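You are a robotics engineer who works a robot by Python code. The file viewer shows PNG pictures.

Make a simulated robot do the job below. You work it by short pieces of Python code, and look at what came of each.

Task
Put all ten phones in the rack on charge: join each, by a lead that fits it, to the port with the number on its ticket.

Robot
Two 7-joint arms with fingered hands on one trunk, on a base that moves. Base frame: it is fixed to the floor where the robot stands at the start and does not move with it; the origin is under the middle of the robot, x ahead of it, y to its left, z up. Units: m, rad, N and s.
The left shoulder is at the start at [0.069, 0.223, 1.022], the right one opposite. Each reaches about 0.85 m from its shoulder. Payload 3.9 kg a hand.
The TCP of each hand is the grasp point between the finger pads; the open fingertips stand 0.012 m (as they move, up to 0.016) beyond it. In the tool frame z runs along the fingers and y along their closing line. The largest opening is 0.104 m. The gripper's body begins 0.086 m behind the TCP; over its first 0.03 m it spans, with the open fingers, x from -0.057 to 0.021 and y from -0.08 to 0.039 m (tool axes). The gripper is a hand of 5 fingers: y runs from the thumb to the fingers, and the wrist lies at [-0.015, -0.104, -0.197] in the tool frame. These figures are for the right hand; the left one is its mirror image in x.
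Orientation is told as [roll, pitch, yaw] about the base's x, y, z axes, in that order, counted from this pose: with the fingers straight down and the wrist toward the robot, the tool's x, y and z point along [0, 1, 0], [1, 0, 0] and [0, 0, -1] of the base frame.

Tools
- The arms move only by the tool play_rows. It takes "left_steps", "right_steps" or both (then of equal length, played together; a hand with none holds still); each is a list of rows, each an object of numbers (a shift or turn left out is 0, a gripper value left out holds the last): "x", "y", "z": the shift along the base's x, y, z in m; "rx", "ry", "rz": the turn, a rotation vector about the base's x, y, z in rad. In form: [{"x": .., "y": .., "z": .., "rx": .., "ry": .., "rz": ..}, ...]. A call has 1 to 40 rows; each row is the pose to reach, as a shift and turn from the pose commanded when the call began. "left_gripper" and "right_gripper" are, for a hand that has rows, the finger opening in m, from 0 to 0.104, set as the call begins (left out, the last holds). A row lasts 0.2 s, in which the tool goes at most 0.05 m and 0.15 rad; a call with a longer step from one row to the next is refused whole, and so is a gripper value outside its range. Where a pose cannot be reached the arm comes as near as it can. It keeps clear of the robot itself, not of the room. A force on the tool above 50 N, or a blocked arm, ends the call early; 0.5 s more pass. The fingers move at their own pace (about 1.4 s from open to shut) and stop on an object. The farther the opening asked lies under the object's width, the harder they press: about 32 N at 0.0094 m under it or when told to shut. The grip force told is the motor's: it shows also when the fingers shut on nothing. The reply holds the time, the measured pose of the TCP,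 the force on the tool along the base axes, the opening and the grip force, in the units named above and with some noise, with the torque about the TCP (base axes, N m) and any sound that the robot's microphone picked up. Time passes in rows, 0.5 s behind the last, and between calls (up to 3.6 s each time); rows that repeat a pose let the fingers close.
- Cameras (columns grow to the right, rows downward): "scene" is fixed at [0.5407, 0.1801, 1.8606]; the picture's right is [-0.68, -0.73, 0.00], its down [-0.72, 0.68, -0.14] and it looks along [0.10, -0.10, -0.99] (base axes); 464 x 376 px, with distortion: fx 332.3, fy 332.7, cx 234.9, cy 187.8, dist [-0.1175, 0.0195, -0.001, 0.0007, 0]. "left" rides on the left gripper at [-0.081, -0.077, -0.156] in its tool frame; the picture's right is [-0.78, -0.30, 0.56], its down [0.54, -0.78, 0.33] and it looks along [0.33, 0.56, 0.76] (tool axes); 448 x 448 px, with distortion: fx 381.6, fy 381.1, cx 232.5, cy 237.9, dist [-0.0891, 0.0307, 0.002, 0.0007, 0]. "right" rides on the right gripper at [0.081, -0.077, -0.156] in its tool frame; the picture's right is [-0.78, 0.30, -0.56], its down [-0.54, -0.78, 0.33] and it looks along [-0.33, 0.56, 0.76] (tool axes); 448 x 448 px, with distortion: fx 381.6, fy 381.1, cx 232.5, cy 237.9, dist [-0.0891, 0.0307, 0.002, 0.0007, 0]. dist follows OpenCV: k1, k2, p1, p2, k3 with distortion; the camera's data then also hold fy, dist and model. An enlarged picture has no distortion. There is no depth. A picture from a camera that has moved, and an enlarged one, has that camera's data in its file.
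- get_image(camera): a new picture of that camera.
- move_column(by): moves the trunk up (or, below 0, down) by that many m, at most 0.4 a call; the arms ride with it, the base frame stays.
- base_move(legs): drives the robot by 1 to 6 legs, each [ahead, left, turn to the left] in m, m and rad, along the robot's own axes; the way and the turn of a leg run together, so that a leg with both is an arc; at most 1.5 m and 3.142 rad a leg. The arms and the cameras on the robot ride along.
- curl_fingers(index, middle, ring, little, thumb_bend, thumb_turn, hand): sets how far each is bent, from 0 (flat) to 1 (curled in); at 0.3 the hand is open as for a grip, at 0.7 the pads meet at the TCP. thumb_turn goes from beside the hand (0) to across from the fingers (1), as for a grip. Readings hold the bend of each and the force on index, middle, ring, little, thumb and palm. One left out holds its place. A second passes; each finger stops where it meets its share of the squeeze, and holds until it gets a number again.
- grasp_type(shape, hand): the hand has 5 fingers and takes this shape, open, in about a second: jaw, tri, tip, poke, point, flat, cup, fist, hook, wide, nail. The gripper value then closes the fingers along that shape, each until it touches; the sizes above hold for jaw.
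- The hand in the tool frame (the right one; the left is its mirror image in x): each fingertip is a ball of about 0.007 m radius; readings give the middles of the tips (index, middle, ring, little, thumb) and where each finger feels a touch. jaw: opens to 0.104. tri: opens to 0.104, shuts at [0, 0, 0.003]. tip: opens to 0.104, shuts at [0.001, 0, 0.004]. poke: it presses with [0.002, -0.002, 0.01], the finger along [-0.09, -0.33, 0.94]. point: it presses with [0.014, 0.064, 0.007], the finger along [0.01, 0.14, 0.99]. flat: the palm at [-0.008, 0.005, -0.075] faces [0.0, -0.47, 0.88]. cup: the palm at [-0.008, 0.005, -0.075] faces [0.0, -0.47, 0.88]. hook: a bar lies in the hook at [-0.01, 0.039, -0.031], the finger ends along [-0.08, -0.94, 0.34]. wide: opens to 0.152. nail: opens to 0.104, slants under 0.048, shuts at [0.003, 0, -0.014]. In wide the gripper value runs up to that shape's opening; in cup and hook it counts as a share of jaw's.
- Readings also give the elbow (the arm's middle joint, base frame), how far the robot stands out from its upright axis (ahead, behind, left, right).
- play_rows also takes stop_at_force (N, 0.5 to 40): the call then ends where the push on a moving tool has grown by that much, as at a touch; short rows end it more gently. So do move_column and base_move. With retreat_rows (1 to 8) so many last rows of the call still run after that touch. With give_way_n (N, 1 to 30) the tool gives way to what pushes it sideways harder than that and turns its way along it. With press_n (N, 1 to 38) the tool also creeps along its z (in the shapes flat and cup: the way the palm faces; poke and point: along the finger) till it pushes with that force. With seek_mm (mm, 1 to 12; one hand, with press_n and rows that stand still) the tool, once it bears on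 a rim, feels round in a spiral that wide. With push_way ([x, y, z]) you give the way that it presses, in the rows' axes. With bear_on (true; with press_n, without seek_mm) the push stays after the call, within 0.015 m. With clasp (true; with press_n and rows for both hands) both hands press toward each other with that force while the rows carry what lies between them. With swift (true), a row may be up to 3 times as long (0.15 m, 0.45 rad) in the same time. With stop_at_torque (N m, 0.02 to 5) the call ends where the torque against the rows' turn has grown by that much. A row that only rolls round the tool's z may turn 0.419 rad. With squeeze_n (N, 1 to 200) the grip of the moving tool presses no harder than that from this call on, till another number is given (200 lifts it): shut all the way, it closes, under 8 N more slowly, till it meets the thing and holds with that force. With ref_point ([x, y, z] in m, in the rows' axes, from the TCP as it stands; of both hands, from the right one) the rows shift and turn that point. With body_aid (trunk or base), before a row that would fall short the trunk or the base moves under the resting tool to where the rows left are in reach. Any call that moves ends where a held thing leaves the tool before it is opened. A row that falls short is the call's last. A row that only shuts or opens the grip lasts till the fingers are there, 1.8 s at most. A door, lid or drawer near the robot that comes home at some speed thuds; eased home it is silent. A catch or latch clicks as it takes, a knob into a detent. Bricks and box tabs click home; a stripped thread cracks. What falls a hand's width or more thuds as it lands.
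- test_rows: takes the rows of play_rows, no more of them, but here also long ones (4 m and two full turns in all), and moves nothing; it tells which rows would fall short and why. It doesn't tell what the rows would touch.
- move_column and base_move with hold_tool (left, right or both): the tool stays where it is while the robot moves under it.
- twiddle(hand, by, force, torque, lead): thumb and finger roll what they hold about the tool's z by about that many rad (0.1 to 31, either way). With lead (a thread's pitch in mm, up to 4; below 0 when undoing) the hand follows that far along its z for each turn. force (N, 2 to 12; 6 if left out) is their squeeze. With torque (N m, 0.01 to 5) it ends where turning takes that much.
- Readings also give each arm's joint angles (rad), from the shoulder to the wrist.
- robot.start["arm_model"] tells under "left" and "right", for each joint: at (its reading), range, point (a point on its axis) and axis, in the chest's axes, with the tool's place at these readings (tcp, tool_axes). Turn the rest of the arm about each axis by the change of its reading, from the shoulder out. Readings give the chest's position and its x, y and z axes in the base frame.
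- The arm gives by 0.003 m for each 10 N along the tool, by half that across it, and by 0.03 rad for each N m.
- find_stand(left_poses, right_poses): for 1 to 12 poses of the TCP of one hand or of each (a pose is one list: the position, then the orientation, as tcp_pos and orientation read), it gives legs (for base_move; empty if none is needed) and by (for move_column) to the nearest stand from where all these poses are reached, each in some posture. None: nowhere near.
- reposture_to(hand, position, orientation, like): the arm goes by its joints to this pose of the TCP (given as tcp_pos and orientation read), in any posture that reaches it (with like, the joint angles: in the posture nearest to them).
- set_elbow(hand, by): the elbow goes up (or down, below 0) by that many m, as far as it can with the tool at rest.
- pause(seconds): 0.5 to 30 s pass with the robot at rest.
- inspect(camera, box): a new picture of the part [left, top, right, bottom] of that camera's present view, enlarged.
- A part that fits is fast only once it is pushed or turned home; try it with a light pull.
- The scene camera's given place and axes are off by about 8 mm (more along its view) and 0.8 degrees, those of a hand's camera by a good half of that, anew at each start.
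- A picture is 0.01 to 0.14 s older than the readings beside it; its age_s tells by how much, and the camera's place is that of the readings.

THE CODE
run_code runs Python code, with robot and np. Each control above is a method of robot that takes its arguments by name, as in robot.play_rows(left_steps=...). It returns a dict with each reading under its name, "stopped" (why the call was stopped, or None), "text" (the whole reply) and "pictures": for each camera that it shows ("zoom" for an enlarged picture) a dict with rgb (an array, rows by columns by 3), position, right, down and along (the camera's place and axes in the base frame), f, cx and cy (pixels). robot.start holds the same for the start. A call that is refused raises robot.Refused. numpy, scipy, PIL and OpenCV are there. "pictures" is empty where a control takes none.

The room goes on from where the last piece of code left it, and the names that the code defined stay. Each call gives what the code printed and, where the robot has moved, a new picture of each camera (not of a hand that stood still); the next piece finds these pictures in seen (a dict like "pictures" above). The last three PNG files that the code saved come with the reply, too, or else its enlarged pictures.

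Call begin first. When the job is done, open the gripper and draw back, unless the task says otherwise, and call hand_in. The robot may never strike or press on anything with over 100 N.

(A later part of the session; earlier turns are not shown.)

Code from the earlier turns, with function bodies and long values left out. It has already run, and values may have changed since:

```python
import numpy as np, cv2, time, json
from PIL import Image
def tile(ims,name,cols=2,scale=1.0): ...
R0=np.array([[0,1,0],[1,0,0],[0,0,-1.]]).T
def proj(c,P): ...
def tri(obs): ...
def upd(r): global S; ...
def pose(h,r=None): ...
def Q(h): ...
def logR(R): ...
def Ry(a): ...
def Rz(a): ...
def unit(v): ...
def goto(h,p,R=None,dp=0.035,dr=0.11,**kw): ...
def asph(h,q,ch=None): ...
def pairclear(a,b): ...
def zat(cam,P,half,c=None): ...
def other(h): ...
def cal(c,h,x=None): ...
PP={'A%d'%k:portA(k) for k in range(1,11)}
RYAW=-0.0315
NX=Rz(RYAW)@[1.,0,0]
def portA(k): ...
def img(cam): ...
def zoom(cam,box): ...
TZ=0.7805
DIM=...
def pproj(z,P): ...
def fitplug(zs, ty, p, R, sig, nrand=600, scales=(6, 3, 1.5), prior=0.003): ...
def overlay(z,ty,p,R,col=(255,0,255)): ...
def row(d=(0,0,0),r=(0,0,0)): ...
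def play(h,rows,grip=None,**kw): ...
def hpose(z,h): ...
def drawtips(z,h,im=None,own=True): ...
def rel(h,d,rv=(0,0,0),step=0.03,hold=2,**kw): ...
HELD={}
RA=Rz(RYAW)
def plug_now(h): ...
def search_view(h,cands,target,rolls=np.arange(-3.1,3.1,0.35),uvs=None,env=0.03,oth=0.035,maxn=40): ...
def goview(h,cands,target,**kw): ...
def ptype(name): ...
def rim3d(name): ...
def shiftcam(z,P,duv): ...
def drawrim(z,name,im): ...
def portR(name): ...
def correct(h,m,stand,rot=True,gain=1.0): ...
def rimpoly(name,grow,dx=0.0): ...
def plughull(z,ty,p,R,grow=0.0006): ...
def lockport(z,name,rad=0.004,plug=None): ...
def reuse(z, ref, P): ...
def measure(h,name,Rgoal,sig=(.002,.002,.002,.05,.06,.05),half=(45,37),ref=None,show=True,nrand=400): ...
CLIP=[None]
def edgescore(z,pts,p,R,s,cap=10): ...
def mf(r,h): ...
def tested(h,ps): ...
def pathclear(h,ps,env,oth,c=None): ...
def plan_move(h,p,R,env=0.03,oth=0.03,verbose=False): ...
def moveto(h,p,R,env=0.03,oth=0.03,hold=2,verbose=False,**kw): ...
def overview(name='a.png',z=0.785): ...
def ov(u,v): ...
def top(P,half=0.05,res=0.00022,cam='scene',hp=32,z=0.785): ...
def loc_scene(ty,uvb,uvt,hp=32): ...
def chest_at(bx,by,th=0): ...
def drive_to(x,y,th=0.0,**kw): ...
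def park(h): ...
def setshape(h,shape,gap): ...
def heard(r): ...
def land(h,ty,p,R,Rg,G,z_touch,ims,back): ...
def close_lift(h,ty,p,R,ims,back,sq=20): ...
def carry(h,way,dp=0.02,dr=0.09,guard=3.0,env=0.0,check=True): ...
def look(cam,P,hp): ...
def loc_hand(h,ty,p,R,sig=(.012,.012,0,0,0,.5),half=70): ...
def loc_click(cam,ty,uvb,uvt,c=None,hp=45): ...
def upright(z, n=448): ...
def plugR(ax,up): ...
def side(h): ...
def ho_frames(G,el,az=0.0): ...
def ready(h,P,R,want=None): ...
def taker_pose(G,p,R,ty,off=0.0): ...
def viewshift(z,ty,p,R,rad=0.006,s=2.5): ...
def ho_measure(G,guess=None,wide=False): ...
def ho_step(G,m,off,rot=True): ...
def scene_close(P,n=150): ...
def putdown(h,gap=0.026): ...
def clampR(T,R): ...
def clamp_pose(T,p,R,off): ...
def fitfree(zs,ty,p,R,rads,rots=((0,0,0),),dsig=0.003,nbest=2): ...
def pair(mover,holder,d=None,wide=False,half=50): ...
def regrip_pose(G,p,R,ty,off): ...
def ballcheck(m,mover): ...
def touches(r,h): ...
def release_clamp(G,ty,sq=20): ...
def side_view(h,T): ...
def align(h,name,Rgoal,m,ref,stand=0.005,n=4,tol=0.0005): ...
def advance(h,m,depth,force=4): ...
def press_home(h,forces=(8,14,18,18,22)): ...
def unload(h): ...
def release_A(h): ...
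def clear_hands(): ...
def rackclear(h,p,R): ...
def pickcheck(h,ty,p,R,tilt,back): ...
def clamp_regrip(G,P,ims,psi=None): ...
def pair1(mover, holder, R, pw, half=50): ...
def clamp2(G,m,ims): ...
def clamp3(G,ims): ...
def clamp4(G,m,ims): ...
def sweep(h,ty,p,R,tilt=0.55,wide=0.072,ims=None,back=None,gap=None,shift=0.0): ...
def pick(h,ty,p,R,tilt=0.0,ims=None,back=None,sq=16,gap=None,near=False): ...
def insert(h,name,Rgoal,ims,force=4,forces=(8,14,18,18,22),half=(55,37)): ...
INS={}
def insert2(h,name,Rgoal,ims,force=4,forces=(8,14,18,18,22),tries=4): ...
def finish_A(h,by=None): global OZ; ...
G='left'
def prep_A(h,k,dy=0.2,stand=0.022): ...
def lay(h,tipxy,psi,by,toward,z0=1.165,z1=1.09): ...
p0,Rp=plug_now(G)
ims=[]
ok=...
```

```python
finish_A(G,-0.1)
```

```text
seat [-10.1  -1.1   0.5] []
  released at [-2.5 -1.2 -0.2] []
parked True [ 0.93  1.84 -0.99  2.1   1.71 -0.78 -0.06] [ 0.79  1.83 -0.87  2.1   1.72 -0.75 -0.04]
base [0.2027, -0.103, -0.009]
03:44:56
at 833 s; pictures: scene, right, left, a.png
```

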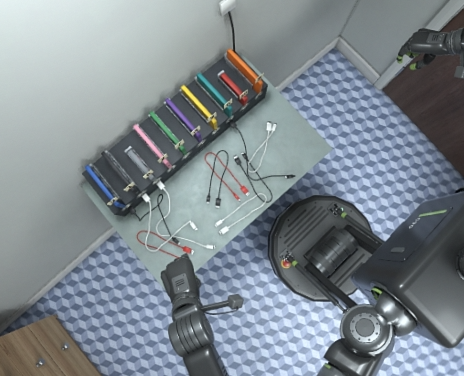

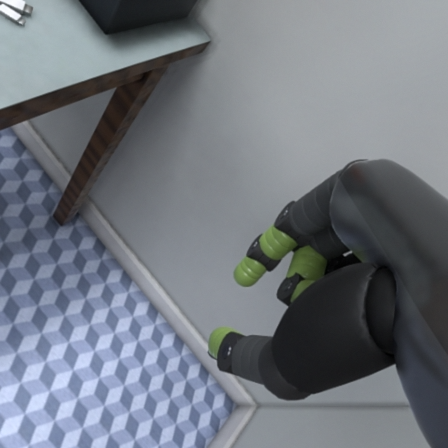

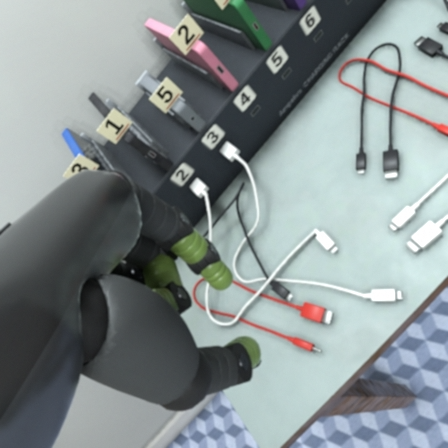

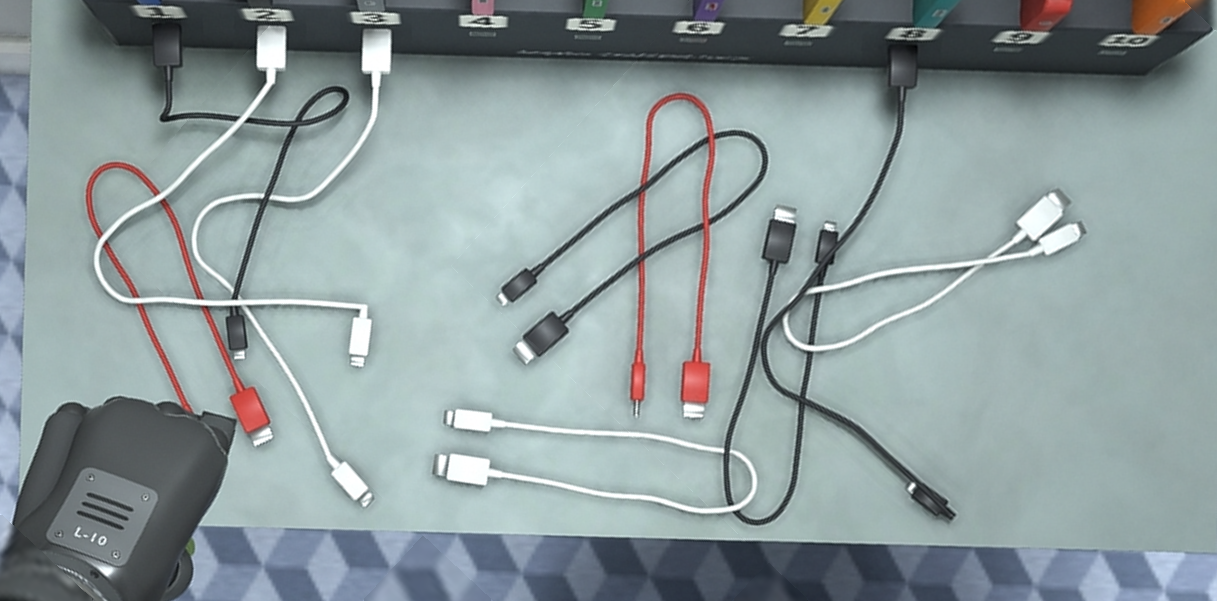

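```python
def PK(h): return np.array([0.002*-side(h),-0.002,0.003])
def drag(h,P,d,ztop,yaw=0.0,press=2.0,ims=None,tiltR=None):
    Rg=Rz(yaw)@R0 if tiltR is None else tiltR
    if S[h+'_shape']!='poke': upd(robot.grasp_type(shape='poke',hand=h))
    ball=np.array(S[h+'_fingertips'][0]); g=np.r_[P[:2],ztop+0.0075+0.012]
    if moveto(h,g-Rg@ball+[0,0,0.03],Rg) is None: return False
    goto(h,g-Rg@ball,Rg,hold=3)
    if ims is not None: ims.append(drawtips(zat(h,g,60),h))
    r=robot.play_rows(**{h+'_steps':[row([0,0,-0.002*k]) for k in range(1,13)]},stop_at_force=1.5); upd(r)
    ph,Rh=pose(h); print('  touch at %+.1f mm'%(((ph+Rh@ball)[2]-0.0075-ztop)*1e3),bool(r['stopped']))
    if not r['stopped']: rel(h,[0,0,0.04]); return False
    ds=np.array(d,float).reshape(-1,2); rows=[]; a=np.zeros(2)
    for b in ds:
        n=int(np.ceil(np.linalg.norm(b-a)/0.005)); rows+=[row(np.r_[a+(b-a)*k/n,0]) for k in range(1,n+1)]; a=b
    r=play(h,[row()]*2+rows+[rows[-1]]*2,press_n=press,push_way=[0,0,-1]); print('  drag',mf(r,h).round(1))
    rel(h,[0,0,0.05]); return True
s3=loc_scene('C',(1060,238),(1084,228)); ims=[]
drag('left',s3[0]-0.010*s3[1][:,0],[-0.05,-0.02],TZ+0.0066,yaw=0.0,ims=ims)
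rel('left',[-0.03,0.04,0.05]); ims.append(zat('left',s3[0],90)); tile(ims,'a.png',2,0.8)
```

```text
C [ 0.7209 -0.1743  0.7838] psi -65 fit 0.65
  touch at -2.3 mm True
  drag [0.8 0.5 2.1]
at 849 s; pictures: scene, left, a.png
```

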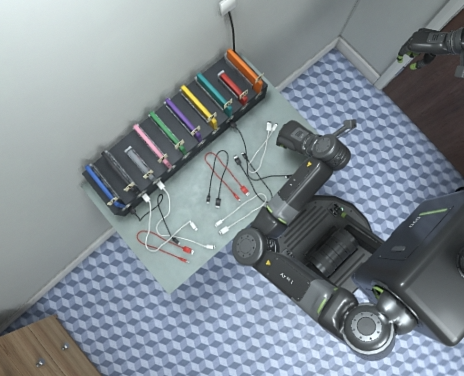

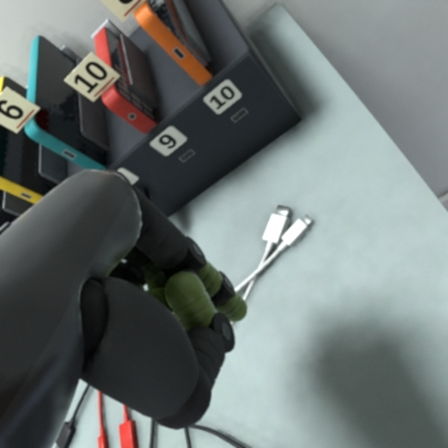

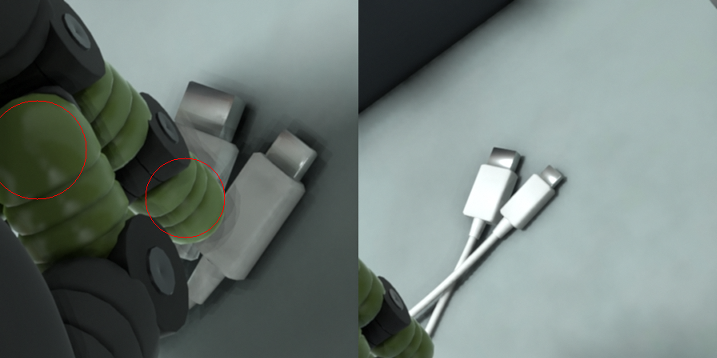

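```python
def drag(h,ty,p,R,d,yaw=0.0,press=2.0,ims=None,back=0.010,pitch=-0.2):
    Rg=Rz(yaw)@Ry(pitch)@R0; ztop=TZ+DIM[ty][2]
    if S[h+'_shape']!='point': upd(robot.grasp_type(shape='point',hand=h))
    ball=np.array(S[h+'_fingertips'][0]); g=np.r_[(p-back*R[:,0])[:2],ztop+0.0075+0.015]
    if moveto(h,g-Rg@ball+[0,0,0.03],Rg) is None: return False
    goto(h,g-Rg@ball,Rg,hold=3)
    z=zat(h,p,55); p,R,sc=fitplug([z],ty,p,R,[.006,.006,0,0,0,.2],nrand=1500); ph,Rh=hpose(z,h); e=p-back*R[:,0]-(ph+Rh@ball); print('  fit %.2f'%sc,(e*1e3).round(1))
    if ims is not None: ims.append(drawtips(z,h,overlay(z,ty,p,R)))
    if sc>0.3: rel(h,[e[0],e[1],-0.005])
    r=robot.play_rows(**{h+'_steps':[row([0,0,-0.002*k]) for k in range(1,13)]},stop_at_force=1.5); upd(r)
    ph,Rh=pose(h); print('  touch at %+.1f mm'%(((ph+Rh@ball)[2]-0.0075-ztop)*1e3),bool(r['stopped']),r.get(h+'_touch'),ball)
    if not r['stopped']: rel(h,[0,0,0.04]); return False
    ds=np.array(d,float).reshape(-1,2); rows=[]; a=np.zeros(2)
    for b in ds:
        n=int(np.ceil(np.linalg.norm(b-a)/0.005)); rows+=[row(np.r_[a+(b-a)*k/n,0]) for k in range(1,n+1)]; a=b
    r=play(h,[row()]*3+rows+[rows[-1]]*2,press_n=press,push_way=[0,0,-1]); print('  drag',mf(r,h).round(1))
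    rel(h,[0,0,0.05]); return True
s3=loc_click('left','C',(294,231),(309,219)); ims=[]
drag('left','C',s3[0],s3[1],[-0.05,-0.02],ims=ims)
rel('left',[-0.04,0.04,0.04]); ims.append(zat('left',s3[0],90)); tile(ims,'a.png',2,0.8)
```

```text
C [ 0.717  -0.1774  0.7838] psi -72 fit 0.70
  fit 0.68 [ -0.1  -0.2 -24.4]
  touch at -1.0 mm True [[-0.0148, 0.0622, 0.0048], None, None, None, None] [-0.015   0.0667 -0.0022]
  drag [0.7 0.1 1.5]
at 861 s; pictures: scene, left, a.png
```

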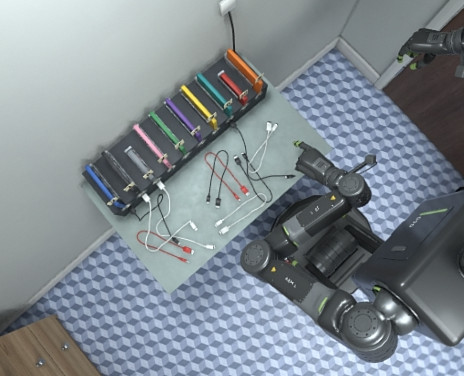

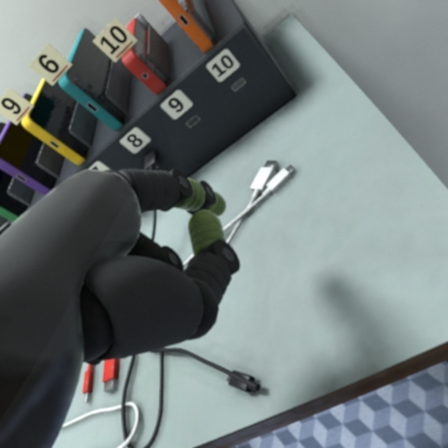

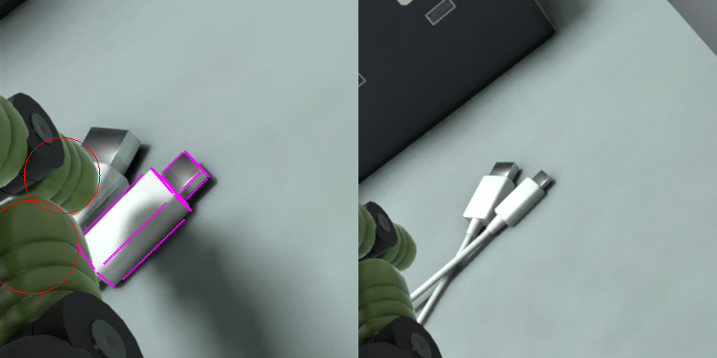

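```python
def push(h,pts,yaw=0.0,pitch=-0.1,zc=0.0008,ims=None):
    Rg=Rz(yaw)@Ry(pitch)@R0; pts=np.array(pts,float)[:,:2]
    if S[h+'_shape']!='point': upd(robot.grasp_type(shape='point',hand=h))
    ball=np.array(S[h+'_fingertips'][0]); g=np.r_[pts[0],TZ+0.0075+0.016]
    if moveto(h,g-Rg@ball+[0,0,0.03],Rg) is None: return False
    goto(h,g-Rg@ball,Rg,hold=3)
    r=robot.play_rows(**{h+'_steps':[row([0,0,-0.002*k]) for k in range(1,14)]},stop_at_force=1.5); upd(r)
    ph,Rh=pose(h); e=(ph+Rh@ball)[2]-0.0075-TZ; print('  touch at %+.1f mm'%(e*1e3),bool(r['stopped']))
    if ims is not None: ims.append(drawtips(zat(h,g-[0,0,0.016],70),h))
    if not r['stopped'] or e>0.004: rel(h,[0,0,0.04]); return False
    rows=[]; a=pts[0]
    for b in pts[1:]:
        n=int(np.ceil(np.linalg.norm(b-a)/0.005)); rows+=[row(np.r_[a+(b-a)*k/n-pts[0],zc+0.0008]) for k in range(1,n+1)]; a=b
    r=play(h,rows+[rows[-1]],stop_at_force=5); rel(h,[0,0,0.05]); return True
c=img('left'); W3=loc_click('left','A',(263,177),(273,162),c); s3=loc_click('left','C',(280,179),(294,167),c)
ta=W3[0]+0.0086*W3[1][:,0]-0.006*W3[1][:,1]; tb=s3[0]+0.0067*s3[1][:,0]+0.004*s3[1][:,1]; mid=(ta+tb)/2; bis=unit(W3[1][:,0]+s3[1][:,0]); print(ta,tb,np.linalg.norm(ta-tb))
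ims=[]; push('left',[mid+0.012*bis,mid-0.014*bis,mid-0.016*bis-0.04*s3[1][:,1]],ims=ims)
rel('left',[-0.04,0.04,0.04]); ims.append(zat('left',s3[0],90)); tile(ims,'a.png',2,0.8)
```

```text
A [ 0.7334 -0.1628  0.7845] psi -48 fit 0.67
C [ 0.7149 -0.1773  0.7838] psi -74 fit 0.75
[ 0.7348 -0.1732  0.7845] [ 0.7207 -0.1826  0.7838] 0.016972465017189974
  touch at -1.7 mm True
at 872 s; pictures: scene, left, a.png
```

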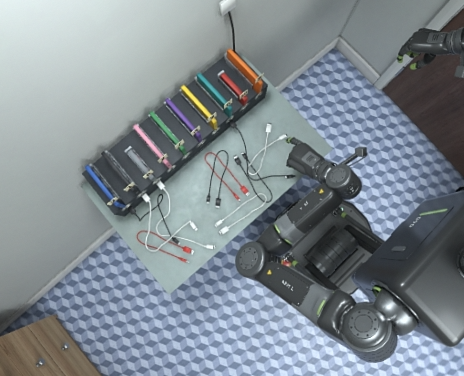

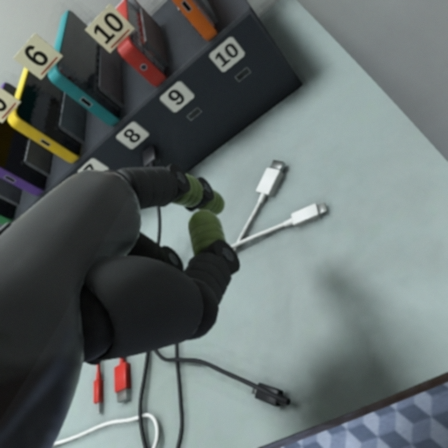

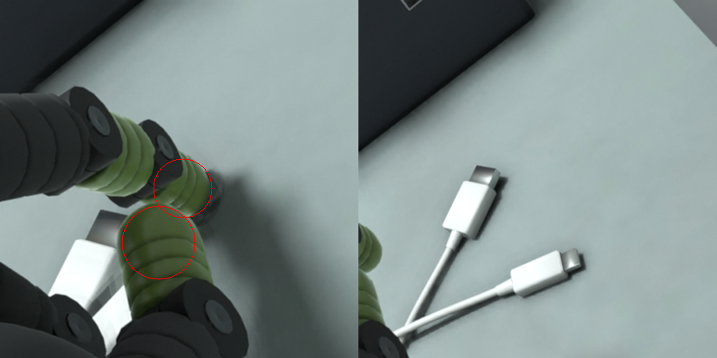

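```python
G='left'; W3=loc_click(G,'A',(271,181),(280,162)); ims=[]; ok=False
o=sweep(G,'A',W3[0],W3[1],tilt=0.3,ims=ims,back=0.017,wide=0.08)
if o: ok=pick(G,'A',*o,tilt=0.0,ims=ims,near=True); print(ok)
if ok: ok=clamp_regrip(G,[0.68,-0.14,0.92],ims); print(ok)
if ok:
    T_=other(G); goto(T_,pose(T_)[0]+[-0.06,-0.14,0.05])
    Rf=Rz(-np.pi/2); carry(G,[([0.68,-0.15,1.05],Rf),([0.68,-0.13,1.17],Rf)]); upd(robot.pause(seconds=2))
    ims.append(upright(look(T_,[0.68,-0.08,0.88],170)))
tile(ims,'a.png',4,0.55)
```

```text
A [ 0.7322 -0.1561  0.7845] psi -50 fit 0.72
  land: fit 0.59 corr [-0.5  1.8] dyaw -2.2 height 17.8
  touch at +0.7 mm True
  land: fit 0.64 corr [ 1.7 -0.5] dyaw 0.6 height 16.1
  touch at -2.0 mm True
  gap 0.0116 -> 0.0101 grip 16.3 [13.0, 0.0, 0.0, 0.0, 13.1, 0.0]
  in hand [ 1.4 -1.8  3.7] [-2.1 -6.5 -4.1] fit 0.61
True
carry err 0.0000 m 0.34 env 0.019 arm 0.166 body 0.150 oth 0.224 n 10 q [ 1.53  0.21 -1.75  1.74  0.78 -1.55  1.66]
  F [0.1 0.2 0.2] gap 0.0098 grip 15.7 [ 1.312  0.225 -1.518  1.742  0.599 -1.693  1.497] []
  fit 0.56 views differ [-0.2  0.7 -0.1] rot [-2.1  2.2  5.9] right tips in plug frame [34.1 -4.4  0. ]
  own view 0.46 right tips [-3.7  0.4  0.2]
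  clamp 8.2 0.0024 (array([0.0027, 0.0031, 0.0038]), array([ 0.0005, -0.0057,  0.0033])) [-0.1  0.2  0. ]
  fit 0.48 views differ [-1.4 -0.   2. ] rot [ 2.8  1.4 -2.1] left tips in plug frame [-27.3   1.9  18.9]
  fit 0.51 views differ [-0.9  0.5  0.7] rot [ 0.2  0.  -0. ] left tips in plug frame [-16.6   0.3  -0.9]
  regrip 10.3 0.0114 (array([-0.001 ,  0.008 ,  0.0039]), array([ 0.0002, -0.0076,  0.0028])) [-0.4 -0.1  0.1]
  grip 20.1 0.0103 [[-0.0009, 0.0094, 0.0034], None, None, None, [0.0, -0.0071, 0.0024]]
  fit 0.53 views differ [ 0.3 -0.1 -0.3] rot [-0.4 -1.  -2.4] right tips in plug frame [43.4 -0.3 -1.5]
  in hand [-0.4 -0.5  0.8] [-0.4 -1.  -2.4]
True
carry err 0.0000 m 0.46 env 0.083 arm 0.200 body 0.173 oth 0.212 n 14 q [ 1.47  0.59 -0.99  1.99  1.09 -1.33  1.62]
  F [-0.2 -0.2  0.6] gap 0.0103 grip 20.3 [ 1.468  0.576 -0.988  1.988  1.089 -1.335  1.623] []
at 950 s; pictures: scene, right, left, a.png
```

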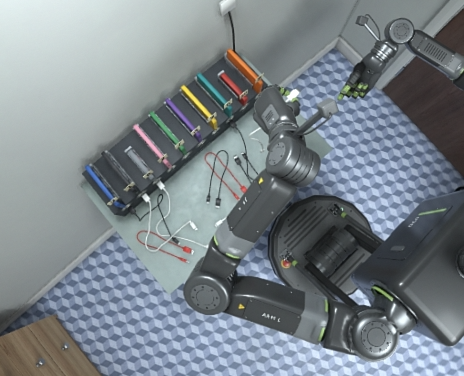

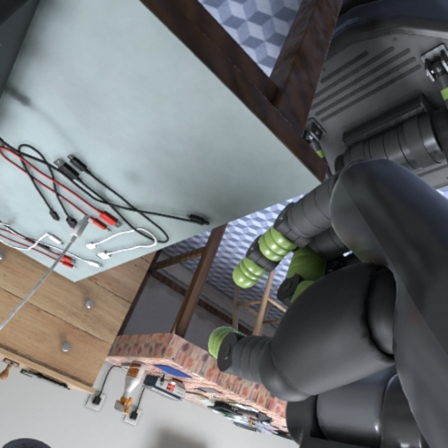

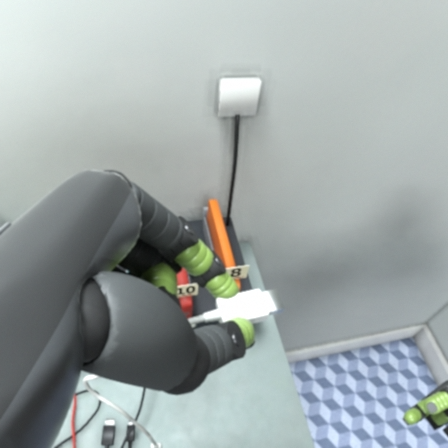

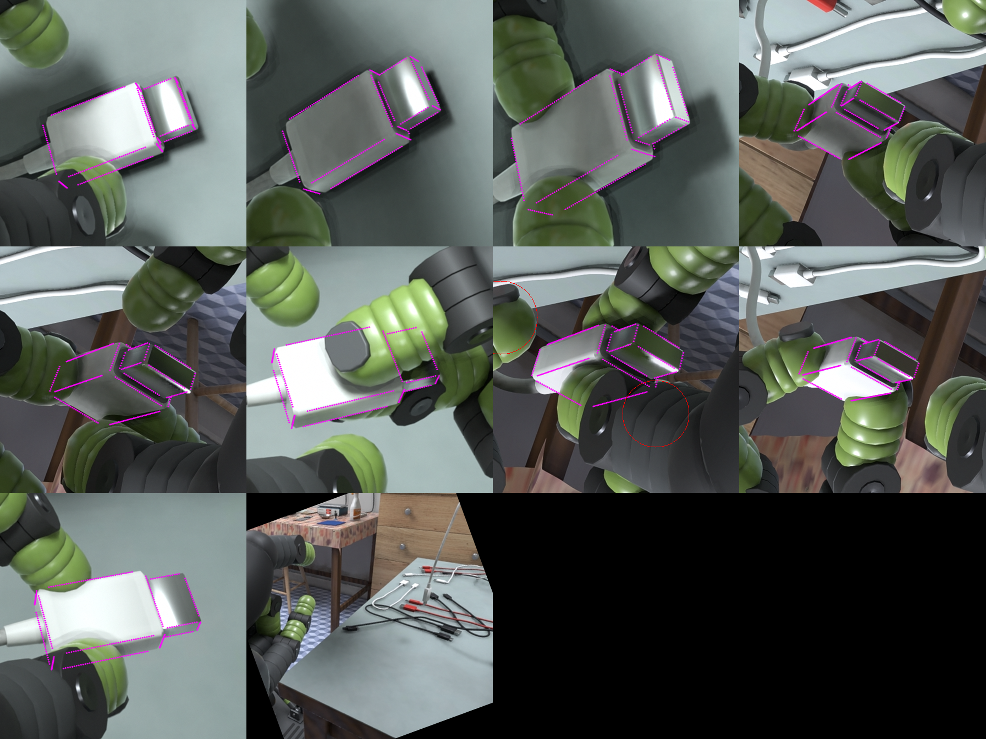

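```python
def hang_tip(h,uv_other,uv_scene=None,uv_own=None):
    obs=[(img(other(h)),uv_other)]+([(img('scene'),uv_scene)] if uv_scene else [])+([(img(h),uv_own)] if uv_own else [])
    P,e=tri(obs); p,R=plug_now(h); off=Rz(-np.arctan2(R[1,0],R[0,0]))@(P-p); print('tip',P,e,'offset',off); return off
def lay(h,off,tipxy,psi,by,route,zend=0.93):
    # off: free tip relative to the held plug; route: table points for the cable to follow
    Rf=Rz(psi); o=Rf@off; P=np.r_[np.array(tipxy)-o[:2],TZ+0.02-o[2]]; bx,b0,t=S['robot x, y, heading']; zc=max(P[2]+0.02,plug_now(h)[0][2])
    if carry(h,[(np.r_[P[:2]+[bx-0.14,b0-by],zc],Rf)],guard=None) is None: return False
    if drive_to(0.14,by) is None: return False
    if carry(h,[(np.r_[P[:2],zc],Rf)],guard=None) is None: return False
    upd(robot.pause(seconds=6)); way=[(P-[0,0,0.017],Rf)]; a=np.array(tipxy,float); z=P[2]-0.017
    for b in route:
        b=np.array(b,float); z-=np.linalg.norm(b-a)*0.9; a=b; q=b-o[:2]; q[0]=min(q[0],0.775); way.append((np.r_[q,max(z,zend)],Rf))
    return carry(h,way,guard=None,dp=0.008) is not None
off=hang_tip(G,(87,219),uv_own=(87,378))
ims=[]; ok=lay(G,off,[0.645,0.212],-0.9,-0.02,[(0.70,0.212),(0.75,0.20),(0.75,0.15)])
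if ok: ok=prep_A(G,4)
if ok: ok=insert(G,'A4',RA,ims); print(ok); tile(ims,'b.png',3,0.5)
if ok: finish_A(G,0.15)
```

```text
tip [ 0.7152 -0.0065  0.8588] [0.0544, 0.0544] offset [-0.1264  0.0361 -0.3105]
carry err 0.0000 m 0.42 env 0.194 arm 0.322 body 0.171 oth 0.302 n 9 q [ 1.59  0.74 -1.14  1.99  0.86 -1.59  2.07]
  F [-0.1  0.4 -0.2] gap 0.0103 grip 19.7 [ 1.499  0.7   -1.025  1.991  0.803 -1.656  2.009] []
base [0.136, -0.0201, -0.005]
carry err 0.0000 m 0.38 env 0.242 arm 0.349 body 0.186 oth 0.393 n 1 q [ 1.52  0.71 -1.07  2.    0.81 -1.62  2.04]
  F [-0.4  0.2 -0. ] gap 0.0103 grip 20.1 [ 1.496  0.695 -1.028  1.998  0.796 -1.66   2.016] []
carry err 0.0000 m 0.39 env 0.037 arm 0.208 body 0.188 oth 0.298 n 36 q [ 1.02  0.44 -1.08  1.64  0.26 -1.29  2.01]
  F [-0.  -0.  -0.1] gap 0.0094 grip 19.8 [ 1.143  0.492 -1.246  1.66   0.337 -1.257  2.135] []
carry err 0.0000 m 0.40 env 0.042 arm 0.128 body 0.118 oth 0.276 n 17 q [ 0.73  0.14 -0.71  1.2  -0.4  -1.55  2.38]
  F [ 0.4  0.  -0.3] gap 0.0095 grip 20.0 [ 0.965  0.304 -1.203  1.21   0.023 -1.62   2.676] []
view right [ 0.715 -0.197  0.931] 2.5 (150, 170) err 0.0000 m 0.64 env 0.063 arm 0.104 body 0.154 oth 0.066 n 8 q [ 0.61  0.37 -0.7   1.33  1.79 -0.74  1.83]
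lock 0.95 0.82 [-1.2  0.5 -0. ] [-0.6 -0.5 -2. ] fit 0.38 tip-port mm [-19.46   3.77  -2.52] ang deg [ 3.2 -3.7  5.1]
lock 0.77 1.00 [ 1.4 -0.6  0.1] [0.1 0.1 0.4] fit 0.39 tip-port mm [-4.63 -1.22  0.1 ] ang deg [-0.3  2.2 -3.2]
lock 0.82 0.99 [-1.4 -0.2 -0.6] [0.2 0.1 0.2] fit 0.41 tip-port mm [-4.27 -0.14 -0.05] ang deg [-0.4  1.1  0.1]
  advance stopped in row 12 (l [-2.9  0.6 -0.1] []
lock 0.16 1.00 [0. 0. 0.] [0.3 0.1 0.4] fit 0.38 tip-port mm [ 2.59 -0.11 -0.34] ang deg [-0.4  3.4  0.6]
  press 8 [-25.5  61.1 835.2] [-6.1 -0.1  0.3] 0.0097 []
  press 14 [-20.1  59.1 835.4] [-10.1   0.2   0.6] 0.0097 ['heard: snap']
lock 0.05 0.98 [0. 0. 0.] [-0.3  0.2  0.7] fit 0.35 tip-port mm [ 8.78  0.97 -0.06] ang deg [-0.8  0.1  0.9]
True
  seat [-11.4  -0.7   0.7] []
  released at [-1.4 -0.8 -0.9] []
parked True [ 1.02  1.81 -1.05  2.1   1.69 -0.82 -0.04] [ 0.65  1.89 -0.77  2.1   1.78 -0.68 -0.08]
base [0.2028, 0.1542, -0.009]
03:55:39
at 1007 s; pictures: scene, right, left, b.png, a.png
```

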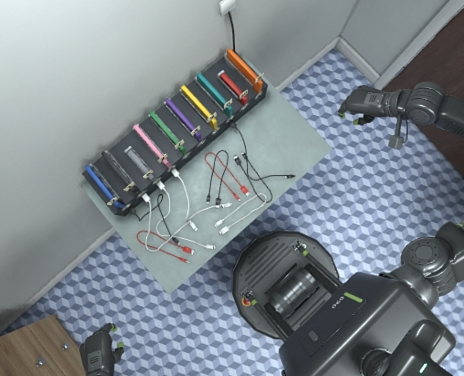

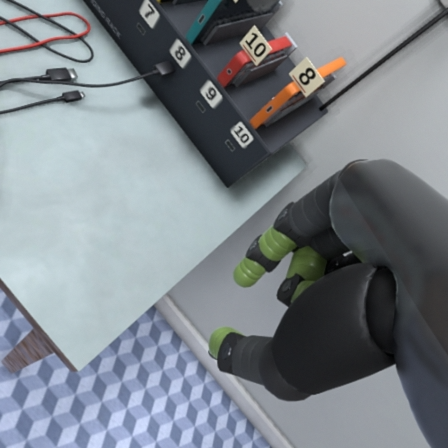

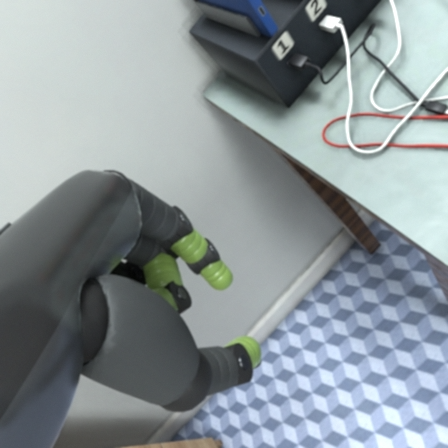

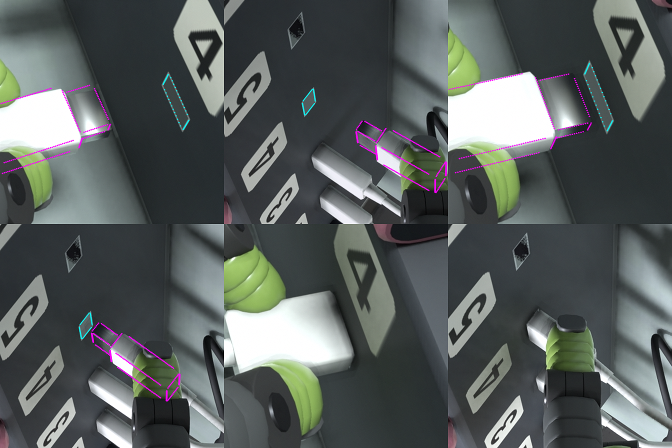

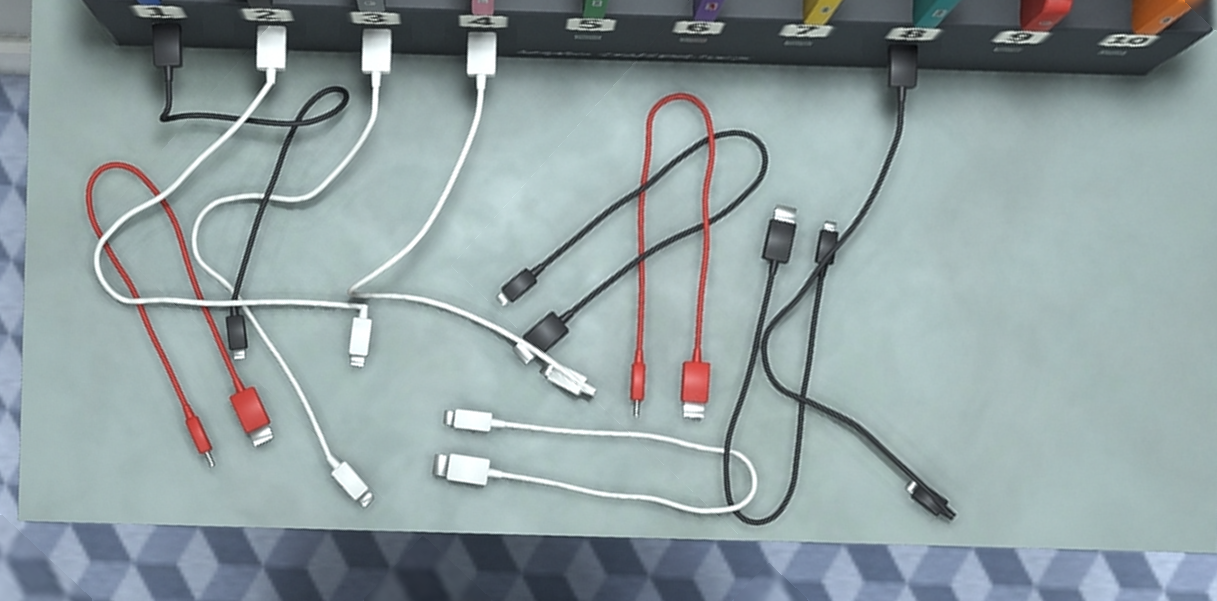

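```python
def take_A(G,L,P,ims,wide=0.075,tilt=0.0,stilt=0.3,sback=0.016):
    o=sweep(G,'A',L[0],L[1],tilt=stilt,ims=ims,back=sback,wide=wide) if wide else L[:2]
    if not o: print('sweep failed'); return False
    if not pick(G,'A',*o,tilt=tilt,ims=ims,near=bool(wide)): print('pick failed'); return False
    return clamp_regrip(G,P,ims) if P is not None else True
def lift_free(G,pts,ims):
    T=other(G); s=side(G); goto(T,pose(T)[0]+[-0.06,-0.16*s,0.05]); Rf=Rz(-s*np.pi/2)
    ok=carry(G,[(p,Rf) for p in pts]) is not None; upd(robot.pause(seconds=4)); return ok
R2=loc_scene('A',(695,381),(693,417)); G='right'; ims=[]
ok=take_A(G,R2,[0.68,0.02,0.92],ims); print(ok)
if ok: ok=lift_free(G,[[0.72,-0.01,1.05],[0.72,0.0,1.17]],ims)
tile(ims,'a.png',5,0.4)
```

```text
A [0.6182 0.0535 0.7845] psi 177 fit 0.82
  land: fit 0.58 corr [2.1 2.5] dyaw -1.1 height 14.8
  touch at -0.2 mm True
  land: fit 0.68 corr [-1.4  0.9] dyaw 0.1 height 17.2
  touch at -2.3 mm True
  gap 0.0097 -> 0.0085 grip 16.0 [16.7, 0.0, 0.1, 0.0, 16.7, 0.0]
  in hand [-1.1 -2.1 -1.9] [ 1.   2.8 -3.6] fit 0.60
carry err 0.0000 m 0.48 env 0.019 arm 0.155 body 0.198 oth 0.437 n 19 q [ 0.84  0.7  -0.89  2.03  0.6  -1.49  0.92]
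  F [ 0.2 -0.   0.2] gap 0.0084 grip 16.2 [ 0.731  0.625 -0.737  2.035  0.529 -1.548  0.822] []
  fit 0.49 views differ [ 0.4 -0.7 -0.4] rot [ 1.2 -2.1  0.3] left tips in plug frame [30.2 -5.4 -2.2]
  own view 0.49 left tips [-4.1  2.1 -0.9]
  clamp 8.1 0.0029 (array([-0.001 ,  0.0033,  0.0037]), array([-0.0003, -0.0047,  0.003 ])) [-0.1 -0.1  0.1]
  fit 0.38 views differ [1.4 0.1 1.4] rot [-0.2 -1.1  0.1] right tips in plug frame [-26.7   2.6  23.2]
  fit 0.49 views differ [-0.5 -0.3  0.4] rot [1.1 2.2 3. ] right tips in plug frame [-17.    1.1  -0.8]
  regrip 10.3 0.0127 (array([0.0012, 0.0066, 0.0037]), array([-0.0005, -0.0098,  0.0021])) [-0.   0.1  0. ]
  grip 20.1 0.0112 [[0.0008, 0.0074, 0.0037], None, None, None, [0.0001, -0.0094, 0.0026]]
  fit 0.53 views differ [ 1.9  2.2 -2. ] rot [-3.6 -3.4  2. ] left tips in plug frame [42.   1.2 -3.4]
  in hand [-1.  -0.1  1.9] [-3.7 -3.4  2.1]
True
carry err 0.0000 m 0.55 env 0.074 arm 0.182 body 0.222 oth 0.242 n 14 q [ 1.2   0.78 -0.53  1.82  1.29 -1.46  1.12]
  F [-0.1  0.1 -0. ] gap 0.0112 grip 19.3 [ 1.107  0.677 -0.358  1.82   1.204 -1.578  1.065] []
at 1090 s; pictures: scene, right, left, a.png
```

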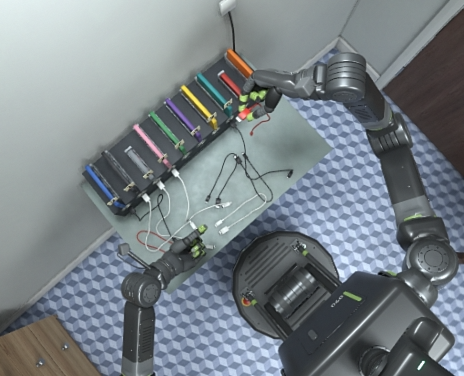

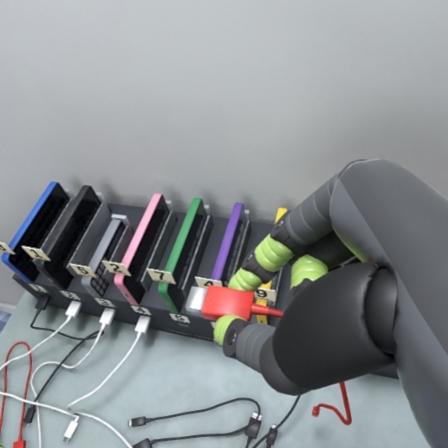

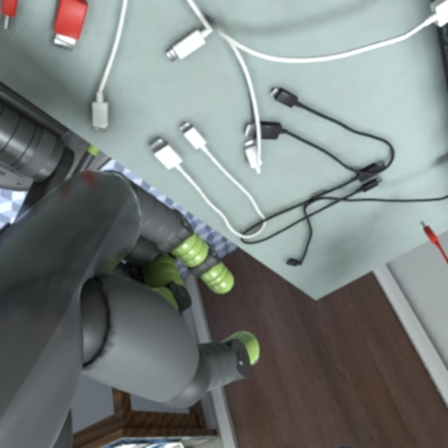

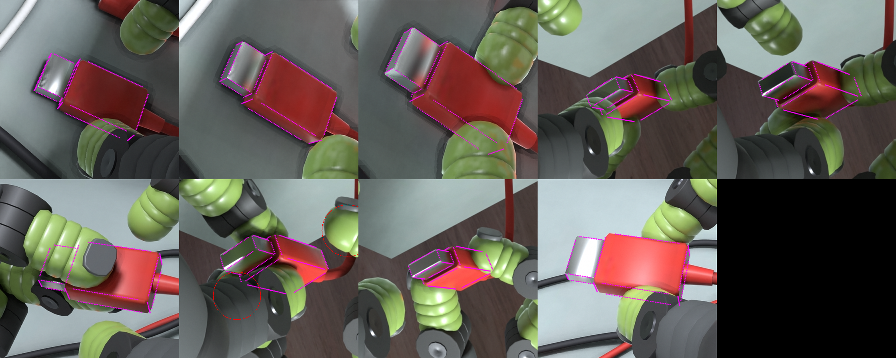

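```python
def lay(h,off,tipxy,psi,by,dirn,run=0.11):
    # the free tip comes down at tipxy while the hand travels along dirn, so that the plug trails
    Rf=Rz(psi); o=Rf@off; dirn=np.r_[unit(dirn),0]; P=np.r_[np.array(tipxy)-o[:2],TZ-o[2]]; bx,b0,t=S['robot x, y, heading']
    A_=P-0.03*dirn+[0,0,0.02]; zc=max(A_[2]+0.01,plug_now(h)[0][2])
    if carry(h,[(np.r_[A_[:2]+[bx-0.14,b0-by],zc],Rf)],guard=None) is None: return False
    if drive_to(0.14,by) is None: return False
    if carry(h,[(np.r_[A_[:2],zc],Rf),(A_,Rf)],guard=None) is None: return False
    upd(robot.pause(seconds=6)); B_=P+run*dirn-[0,0,0.62*run]; B_[0]=min(B_[0],0.79)
    return carry(h,[(B_,Rf),(np.r_[min(B_[0],0.74),B_[1],1.0],Rf)],guard=None,dp=0.008) is not None
off=hang_tip(G,(423,223),uv_scene=(251,134),uv_own=(315,412))
ims=[]; ok=np.abs(off[:2]).max()<0.1 and lay(G,off,[0.59,-0.17],0.9,0.02,[1,-0.05])
if ok: ok=prep_A(G,10)
if ok: ok=insert(G,'A10',RA,ims); print(ok); tile(ims,'b.png',3,0.5)
if ok: finish_A(G,0.1)
```

```text
tip [ 0.7415 -0.0776  0.8351] [0.0014, 0.0028, 0.0022] offset [-0.0758 -0.021  -0.3325]
carry err 0.0001 m 0.20 env 0.206 arm 0.246 body 0.094 oth 0.260 n 8 q [ 1.83  0.85 -1.3   2.32  1.08 -1.68  2.39]
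  F [-0.3 -0.1 -0.3] gap 0.0112 grip 19.6 [ 1.407  0.681 -0.801  2.32   0.901 -2.     2.168] []
base [0.1403, 0.0181, -0.007]
carry err 0.0002 m 0.15 env 0.277 arm 0.418 body 0.092 oth 0.235 n 3 q [ 1.79  0.86 -1.38  2.36  0.99 -1.65  2.45]
  F [-0.1  0.3 -0.4] gap 0.0112 grip 20.2 [ 1.436  0.775 -0.993  2.37   0.871 -1.864  2.281] []
carry err 0.0002 m 0.16 env 0.087 arm 0.292 body 0.100 oth 0.225 n 27 q [ 1.25  0.73 -1.24  1.9   0.53 -1.34  2.16]
  F [-0.1 -0.8 -0.2] gap 0.0104 grip 19.7 [ 1.199  0.717 -1.173  1.909  0.517 -1.368  2.119] []
carry err 0.0001 m 0.32 env 0.049 arm 0.121 body 0.102 oth 0.125 n 15 q [ 0.71  0.05 -0.6   1.21 -0.5  -1.63  2.37]
  F [ 0.5  0.2 -0.4] gap 0.0104 grip 19.9 [ 0.988  0.284 -1.204  1.225  0.086 -1.703  2.756] []
view left [0.719 0.262 0.951] -2.4 (315, 170) err 0.0000 m 0.68 env 0.072 arm 0.117 body 0.199 oth 0.107 n 5 q [ 0.63  0.55 -0.68  1.36  2.01 -0.88  1.62]
lock 0.89 0.83 [ 0.7  0.9 -0.5] [-0.4  0.  -0. ] fit 0.27 tip-port mm [-22.13  -1.04  -1.53] ang deg [ 2.9 -3.5 -3.8]
poor first view
False
at 1113 s; pictures: scene, right, left, b.png
```

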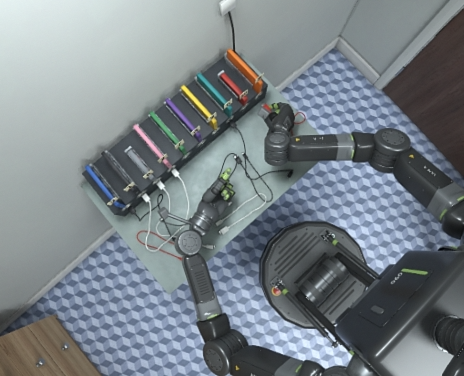

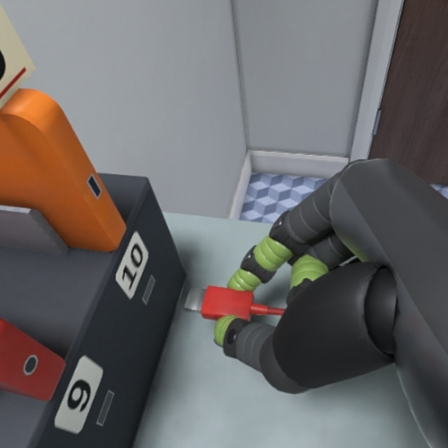

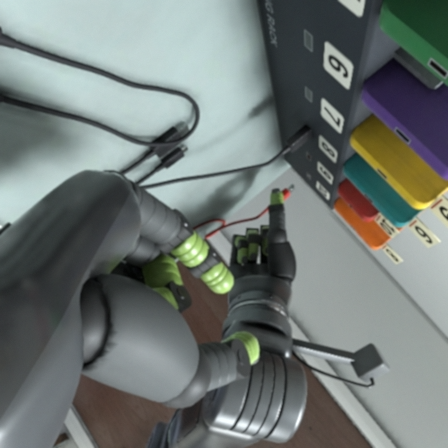

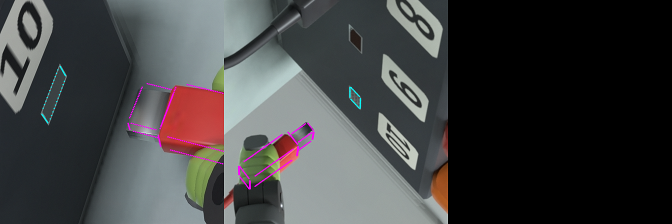

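```python
def measure(h,name,Rgoal,sig=(.002,.002,.002,.05,.06,.05),half=(45,37),ref=None,show=True,nrand=400,init=0.0):
    H=HELD[h]; ty=H['ty']; l=DIM[ty][3]; pg,Rg_=plug_now(h); ctr=0.62*(pg-0.008*Rg_[:,0])+0.38*PP[name]
    za=zat(h,ctr,half[0]); ph,Rh=hpose(za,h)
    za2,sa,da=lockport(za,name,plug=(ty,ph+Rh@H['pt'],Rh@H['Rt']))
    if sa<0.45: za2,da=za,np.zeros(3)
    if ref is None:
        c=img(other(h)); u=proj(c,PP[name]-0.012*NX); x,y=[int(np.clip(round(v-half[1]),0,448-2*half[1])) for v in u]; box=[x,y,x+2*half[1],y+2*half[1]]
        zb2,sb,db=lockport(zoom(other(h),box),name,rad=0.006); zb2['box']=box
    else:
        zb2,sb,db=reuse(zoom(other(h),ref['box']),ref,PP[name]+([0,0,0.02] if name[0]=='A' else [0,0,-0.018]))
    p0,R0_=ph+da+Rh@H['pt'],Rh@H['Rt']; cands=[(p0,R0_,sig,nrand)]
    if init:
        ps,R1,s1=fitfree([za2,zb2],ty,p0,R0_,[0.004,0.007],[(0,a,b) for a in (-0.1,0,0.1) for b in (-0.1,0,0.1)],nbest=1)
        p1=tri([(z,pproj(z,q[None])[0]) for z,q in zip((za2,zb2),ps)])[0]; cands.append((p1,R1,(.001,.001,.001,.05,.05,.04),200))
    p,R,sc=max((fitplug([za2,zb2],ty,a,b,np.array(s_)*[1,1,1,ty!='B',1,1],nrand=n_) for a,b,s_,n_ in cands),key=lambda o:o[2])
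    tip=p+R[:,0]*l; e=RA.T@(tip-PP[name]); rv=logR(R@Rgoal.T)
    if ty=='B': rv=np.cross(Rgoal[:,0],R[:,0])
    ang=np.degrees(RA.T@rv)
    print('lock %.2f %.2f'%(sa,sb),'fit %.2f'%sc,'tip-port',(e*1e3).round(1),'ang',ang.round(1))
    ims=[drawrim(z,name,overlay(z,ty,p,R)) for z in (za2,zb2)]
    if show: tile(ims,'a.png')
    return dict(p=p,R=R,e=e,ang=ang,tip=tip,ims=ims,Rt=Rh.T@R,pt=Rh.T@(p-ph-da),za=za2,zb=zb2,sc=sc,sa=sa,sb=sb)
def insert(h,name,Rgoal,ims,force=4,forces=(8,14,18,18,22),half=(62,37)):
    CLIP[0]=None
    m=measure(h,name,Rgoal,sig=(.003,.003,.004,.08,.1,.08),half=half,nrand=1000,show=False,init=1); ref=m['zb']; ims+=m['ims']; INS.update(ref=ref,m=m)
    if m['sc']<0.28 or m['sa']<0.5 or m['sb']<0.5: print('poor first view'); return False
    correct(h,m,0.005)
    return insert2(h,name,Rgoal,ims,force,forces)
ims=[]; ok=insert(G,'A10',RA,ims); print(ok); tile(ims,'b.png',3,0.5)
if ok: finish_A(G,0.1)
```

```text
lock 0.87 0.84 fit 0.38 tip-port [-22.2   1.1  -1.1] ang [ 0.6 -0.6  0.7]
lock 0.77 0.98 fit 0.37 tip-port [-5.5 -0.7  0.8] ang [ 0.9 -0.5 -2.7]
  advance stopped in row 10 (r [-0.6 -0.6 -0.1] []
lock 0.19 0.94 fit 0.38 tip-port [ 1.8 -0.7  0.2] ang [-0.4 -2.5 -0.6]
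  press 8 [ -22.  -300.9  831.7] [-5.1 -0.1 -0.1] 0.0107 []
  press 14 [ -17.2 -301.1  831.6] [-10.   -0.   -0.3] 0.01 []
  press 18 [ -13.8 -301.2  830.8] [-14.2   0.6   0.3] 0.0108 ['heard: snap']
lock 0.09 0.84 fit 0.31 tip-port [8.5 0.  0.4] ang [ 1.  -5.5 -1.2]
True
  seat [-14.3   0.8   0.2] []
  released at [-1.2  1.8 -1.4] []
parked True [ 0.67  1.89 -0.78  2.1   1.77 -0.7  -0.06] [ 1.18  1.77 -1.16  2.08  1.67 -0.88 -0.05]
base [0.1951, 0.0987, -0.002]
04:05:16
at 1147 s; pictures: scene, right, left, b.png, a.png
```

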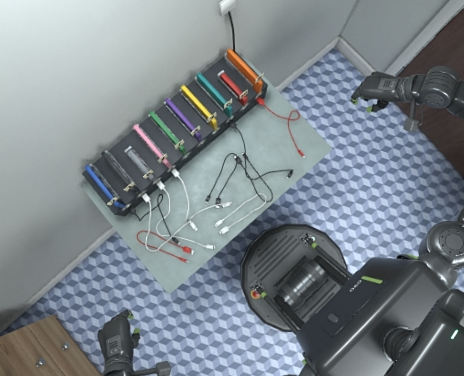

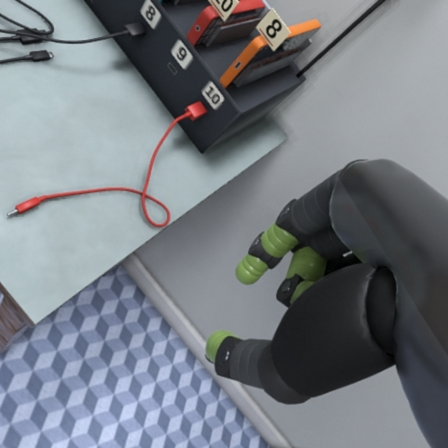

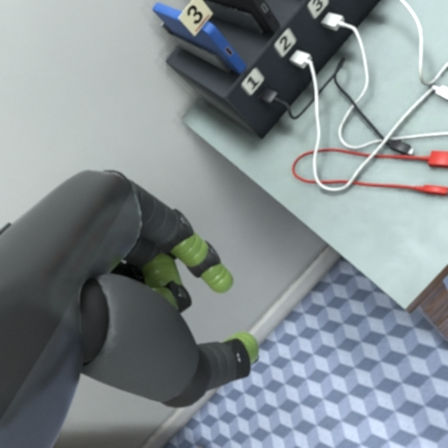

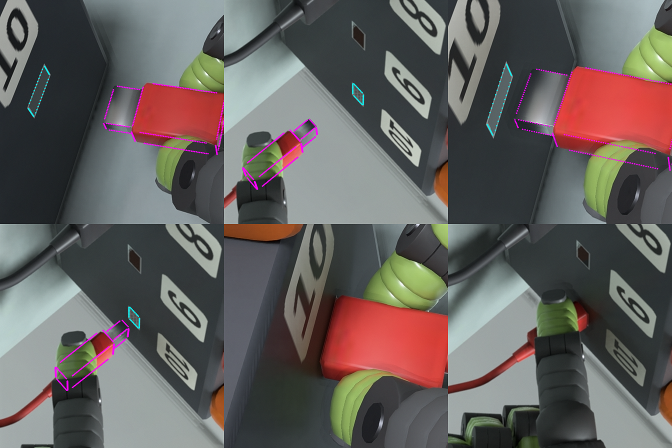

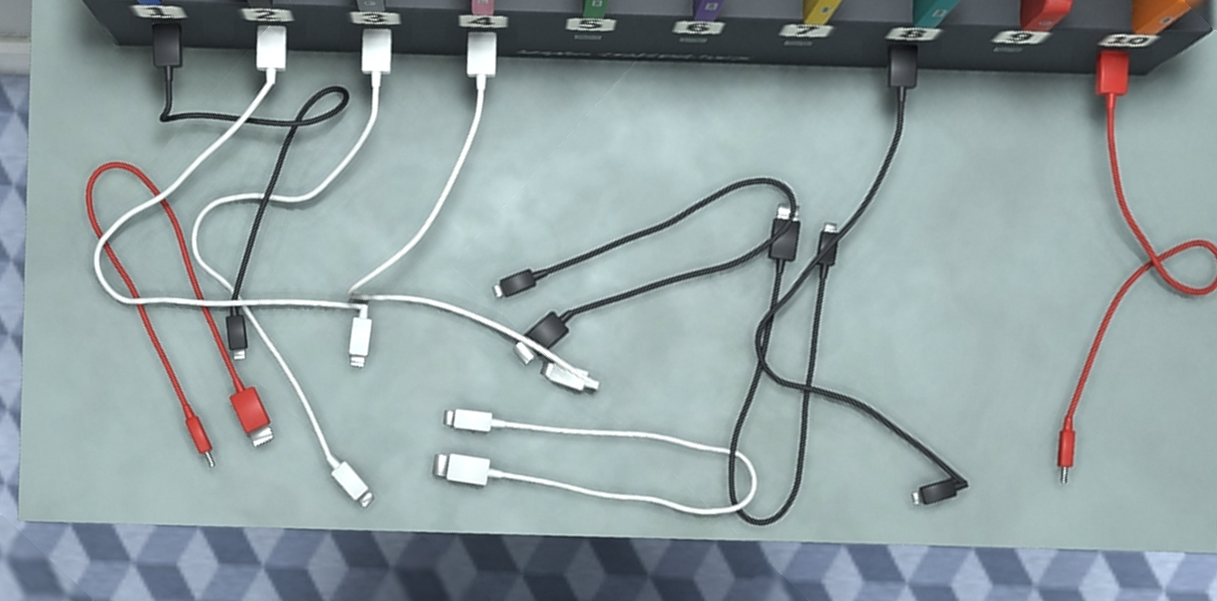

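```python
ims=[]; push('left',[ov(625,390),ov(540,385),ov(455,375)],yaw=0.0)
rel('left',[-0.03,0.1,0.08]); clear_hands(); Image.fromarray(top(np.array([0.66,0.12,0.785]),half=0.14,res=0.0005,hp=62)).save('a.png')
```

```text
touch at +1.9 mm True
parked True [ 1.17  1.8  -1.15  2.1   1.69 -0.88 -0.05] [ 1.19  1.79 -1.16  2.1   1.67 -0.88 -0.04]
at 1169 s; pictures: scene, right, left, a.png
```

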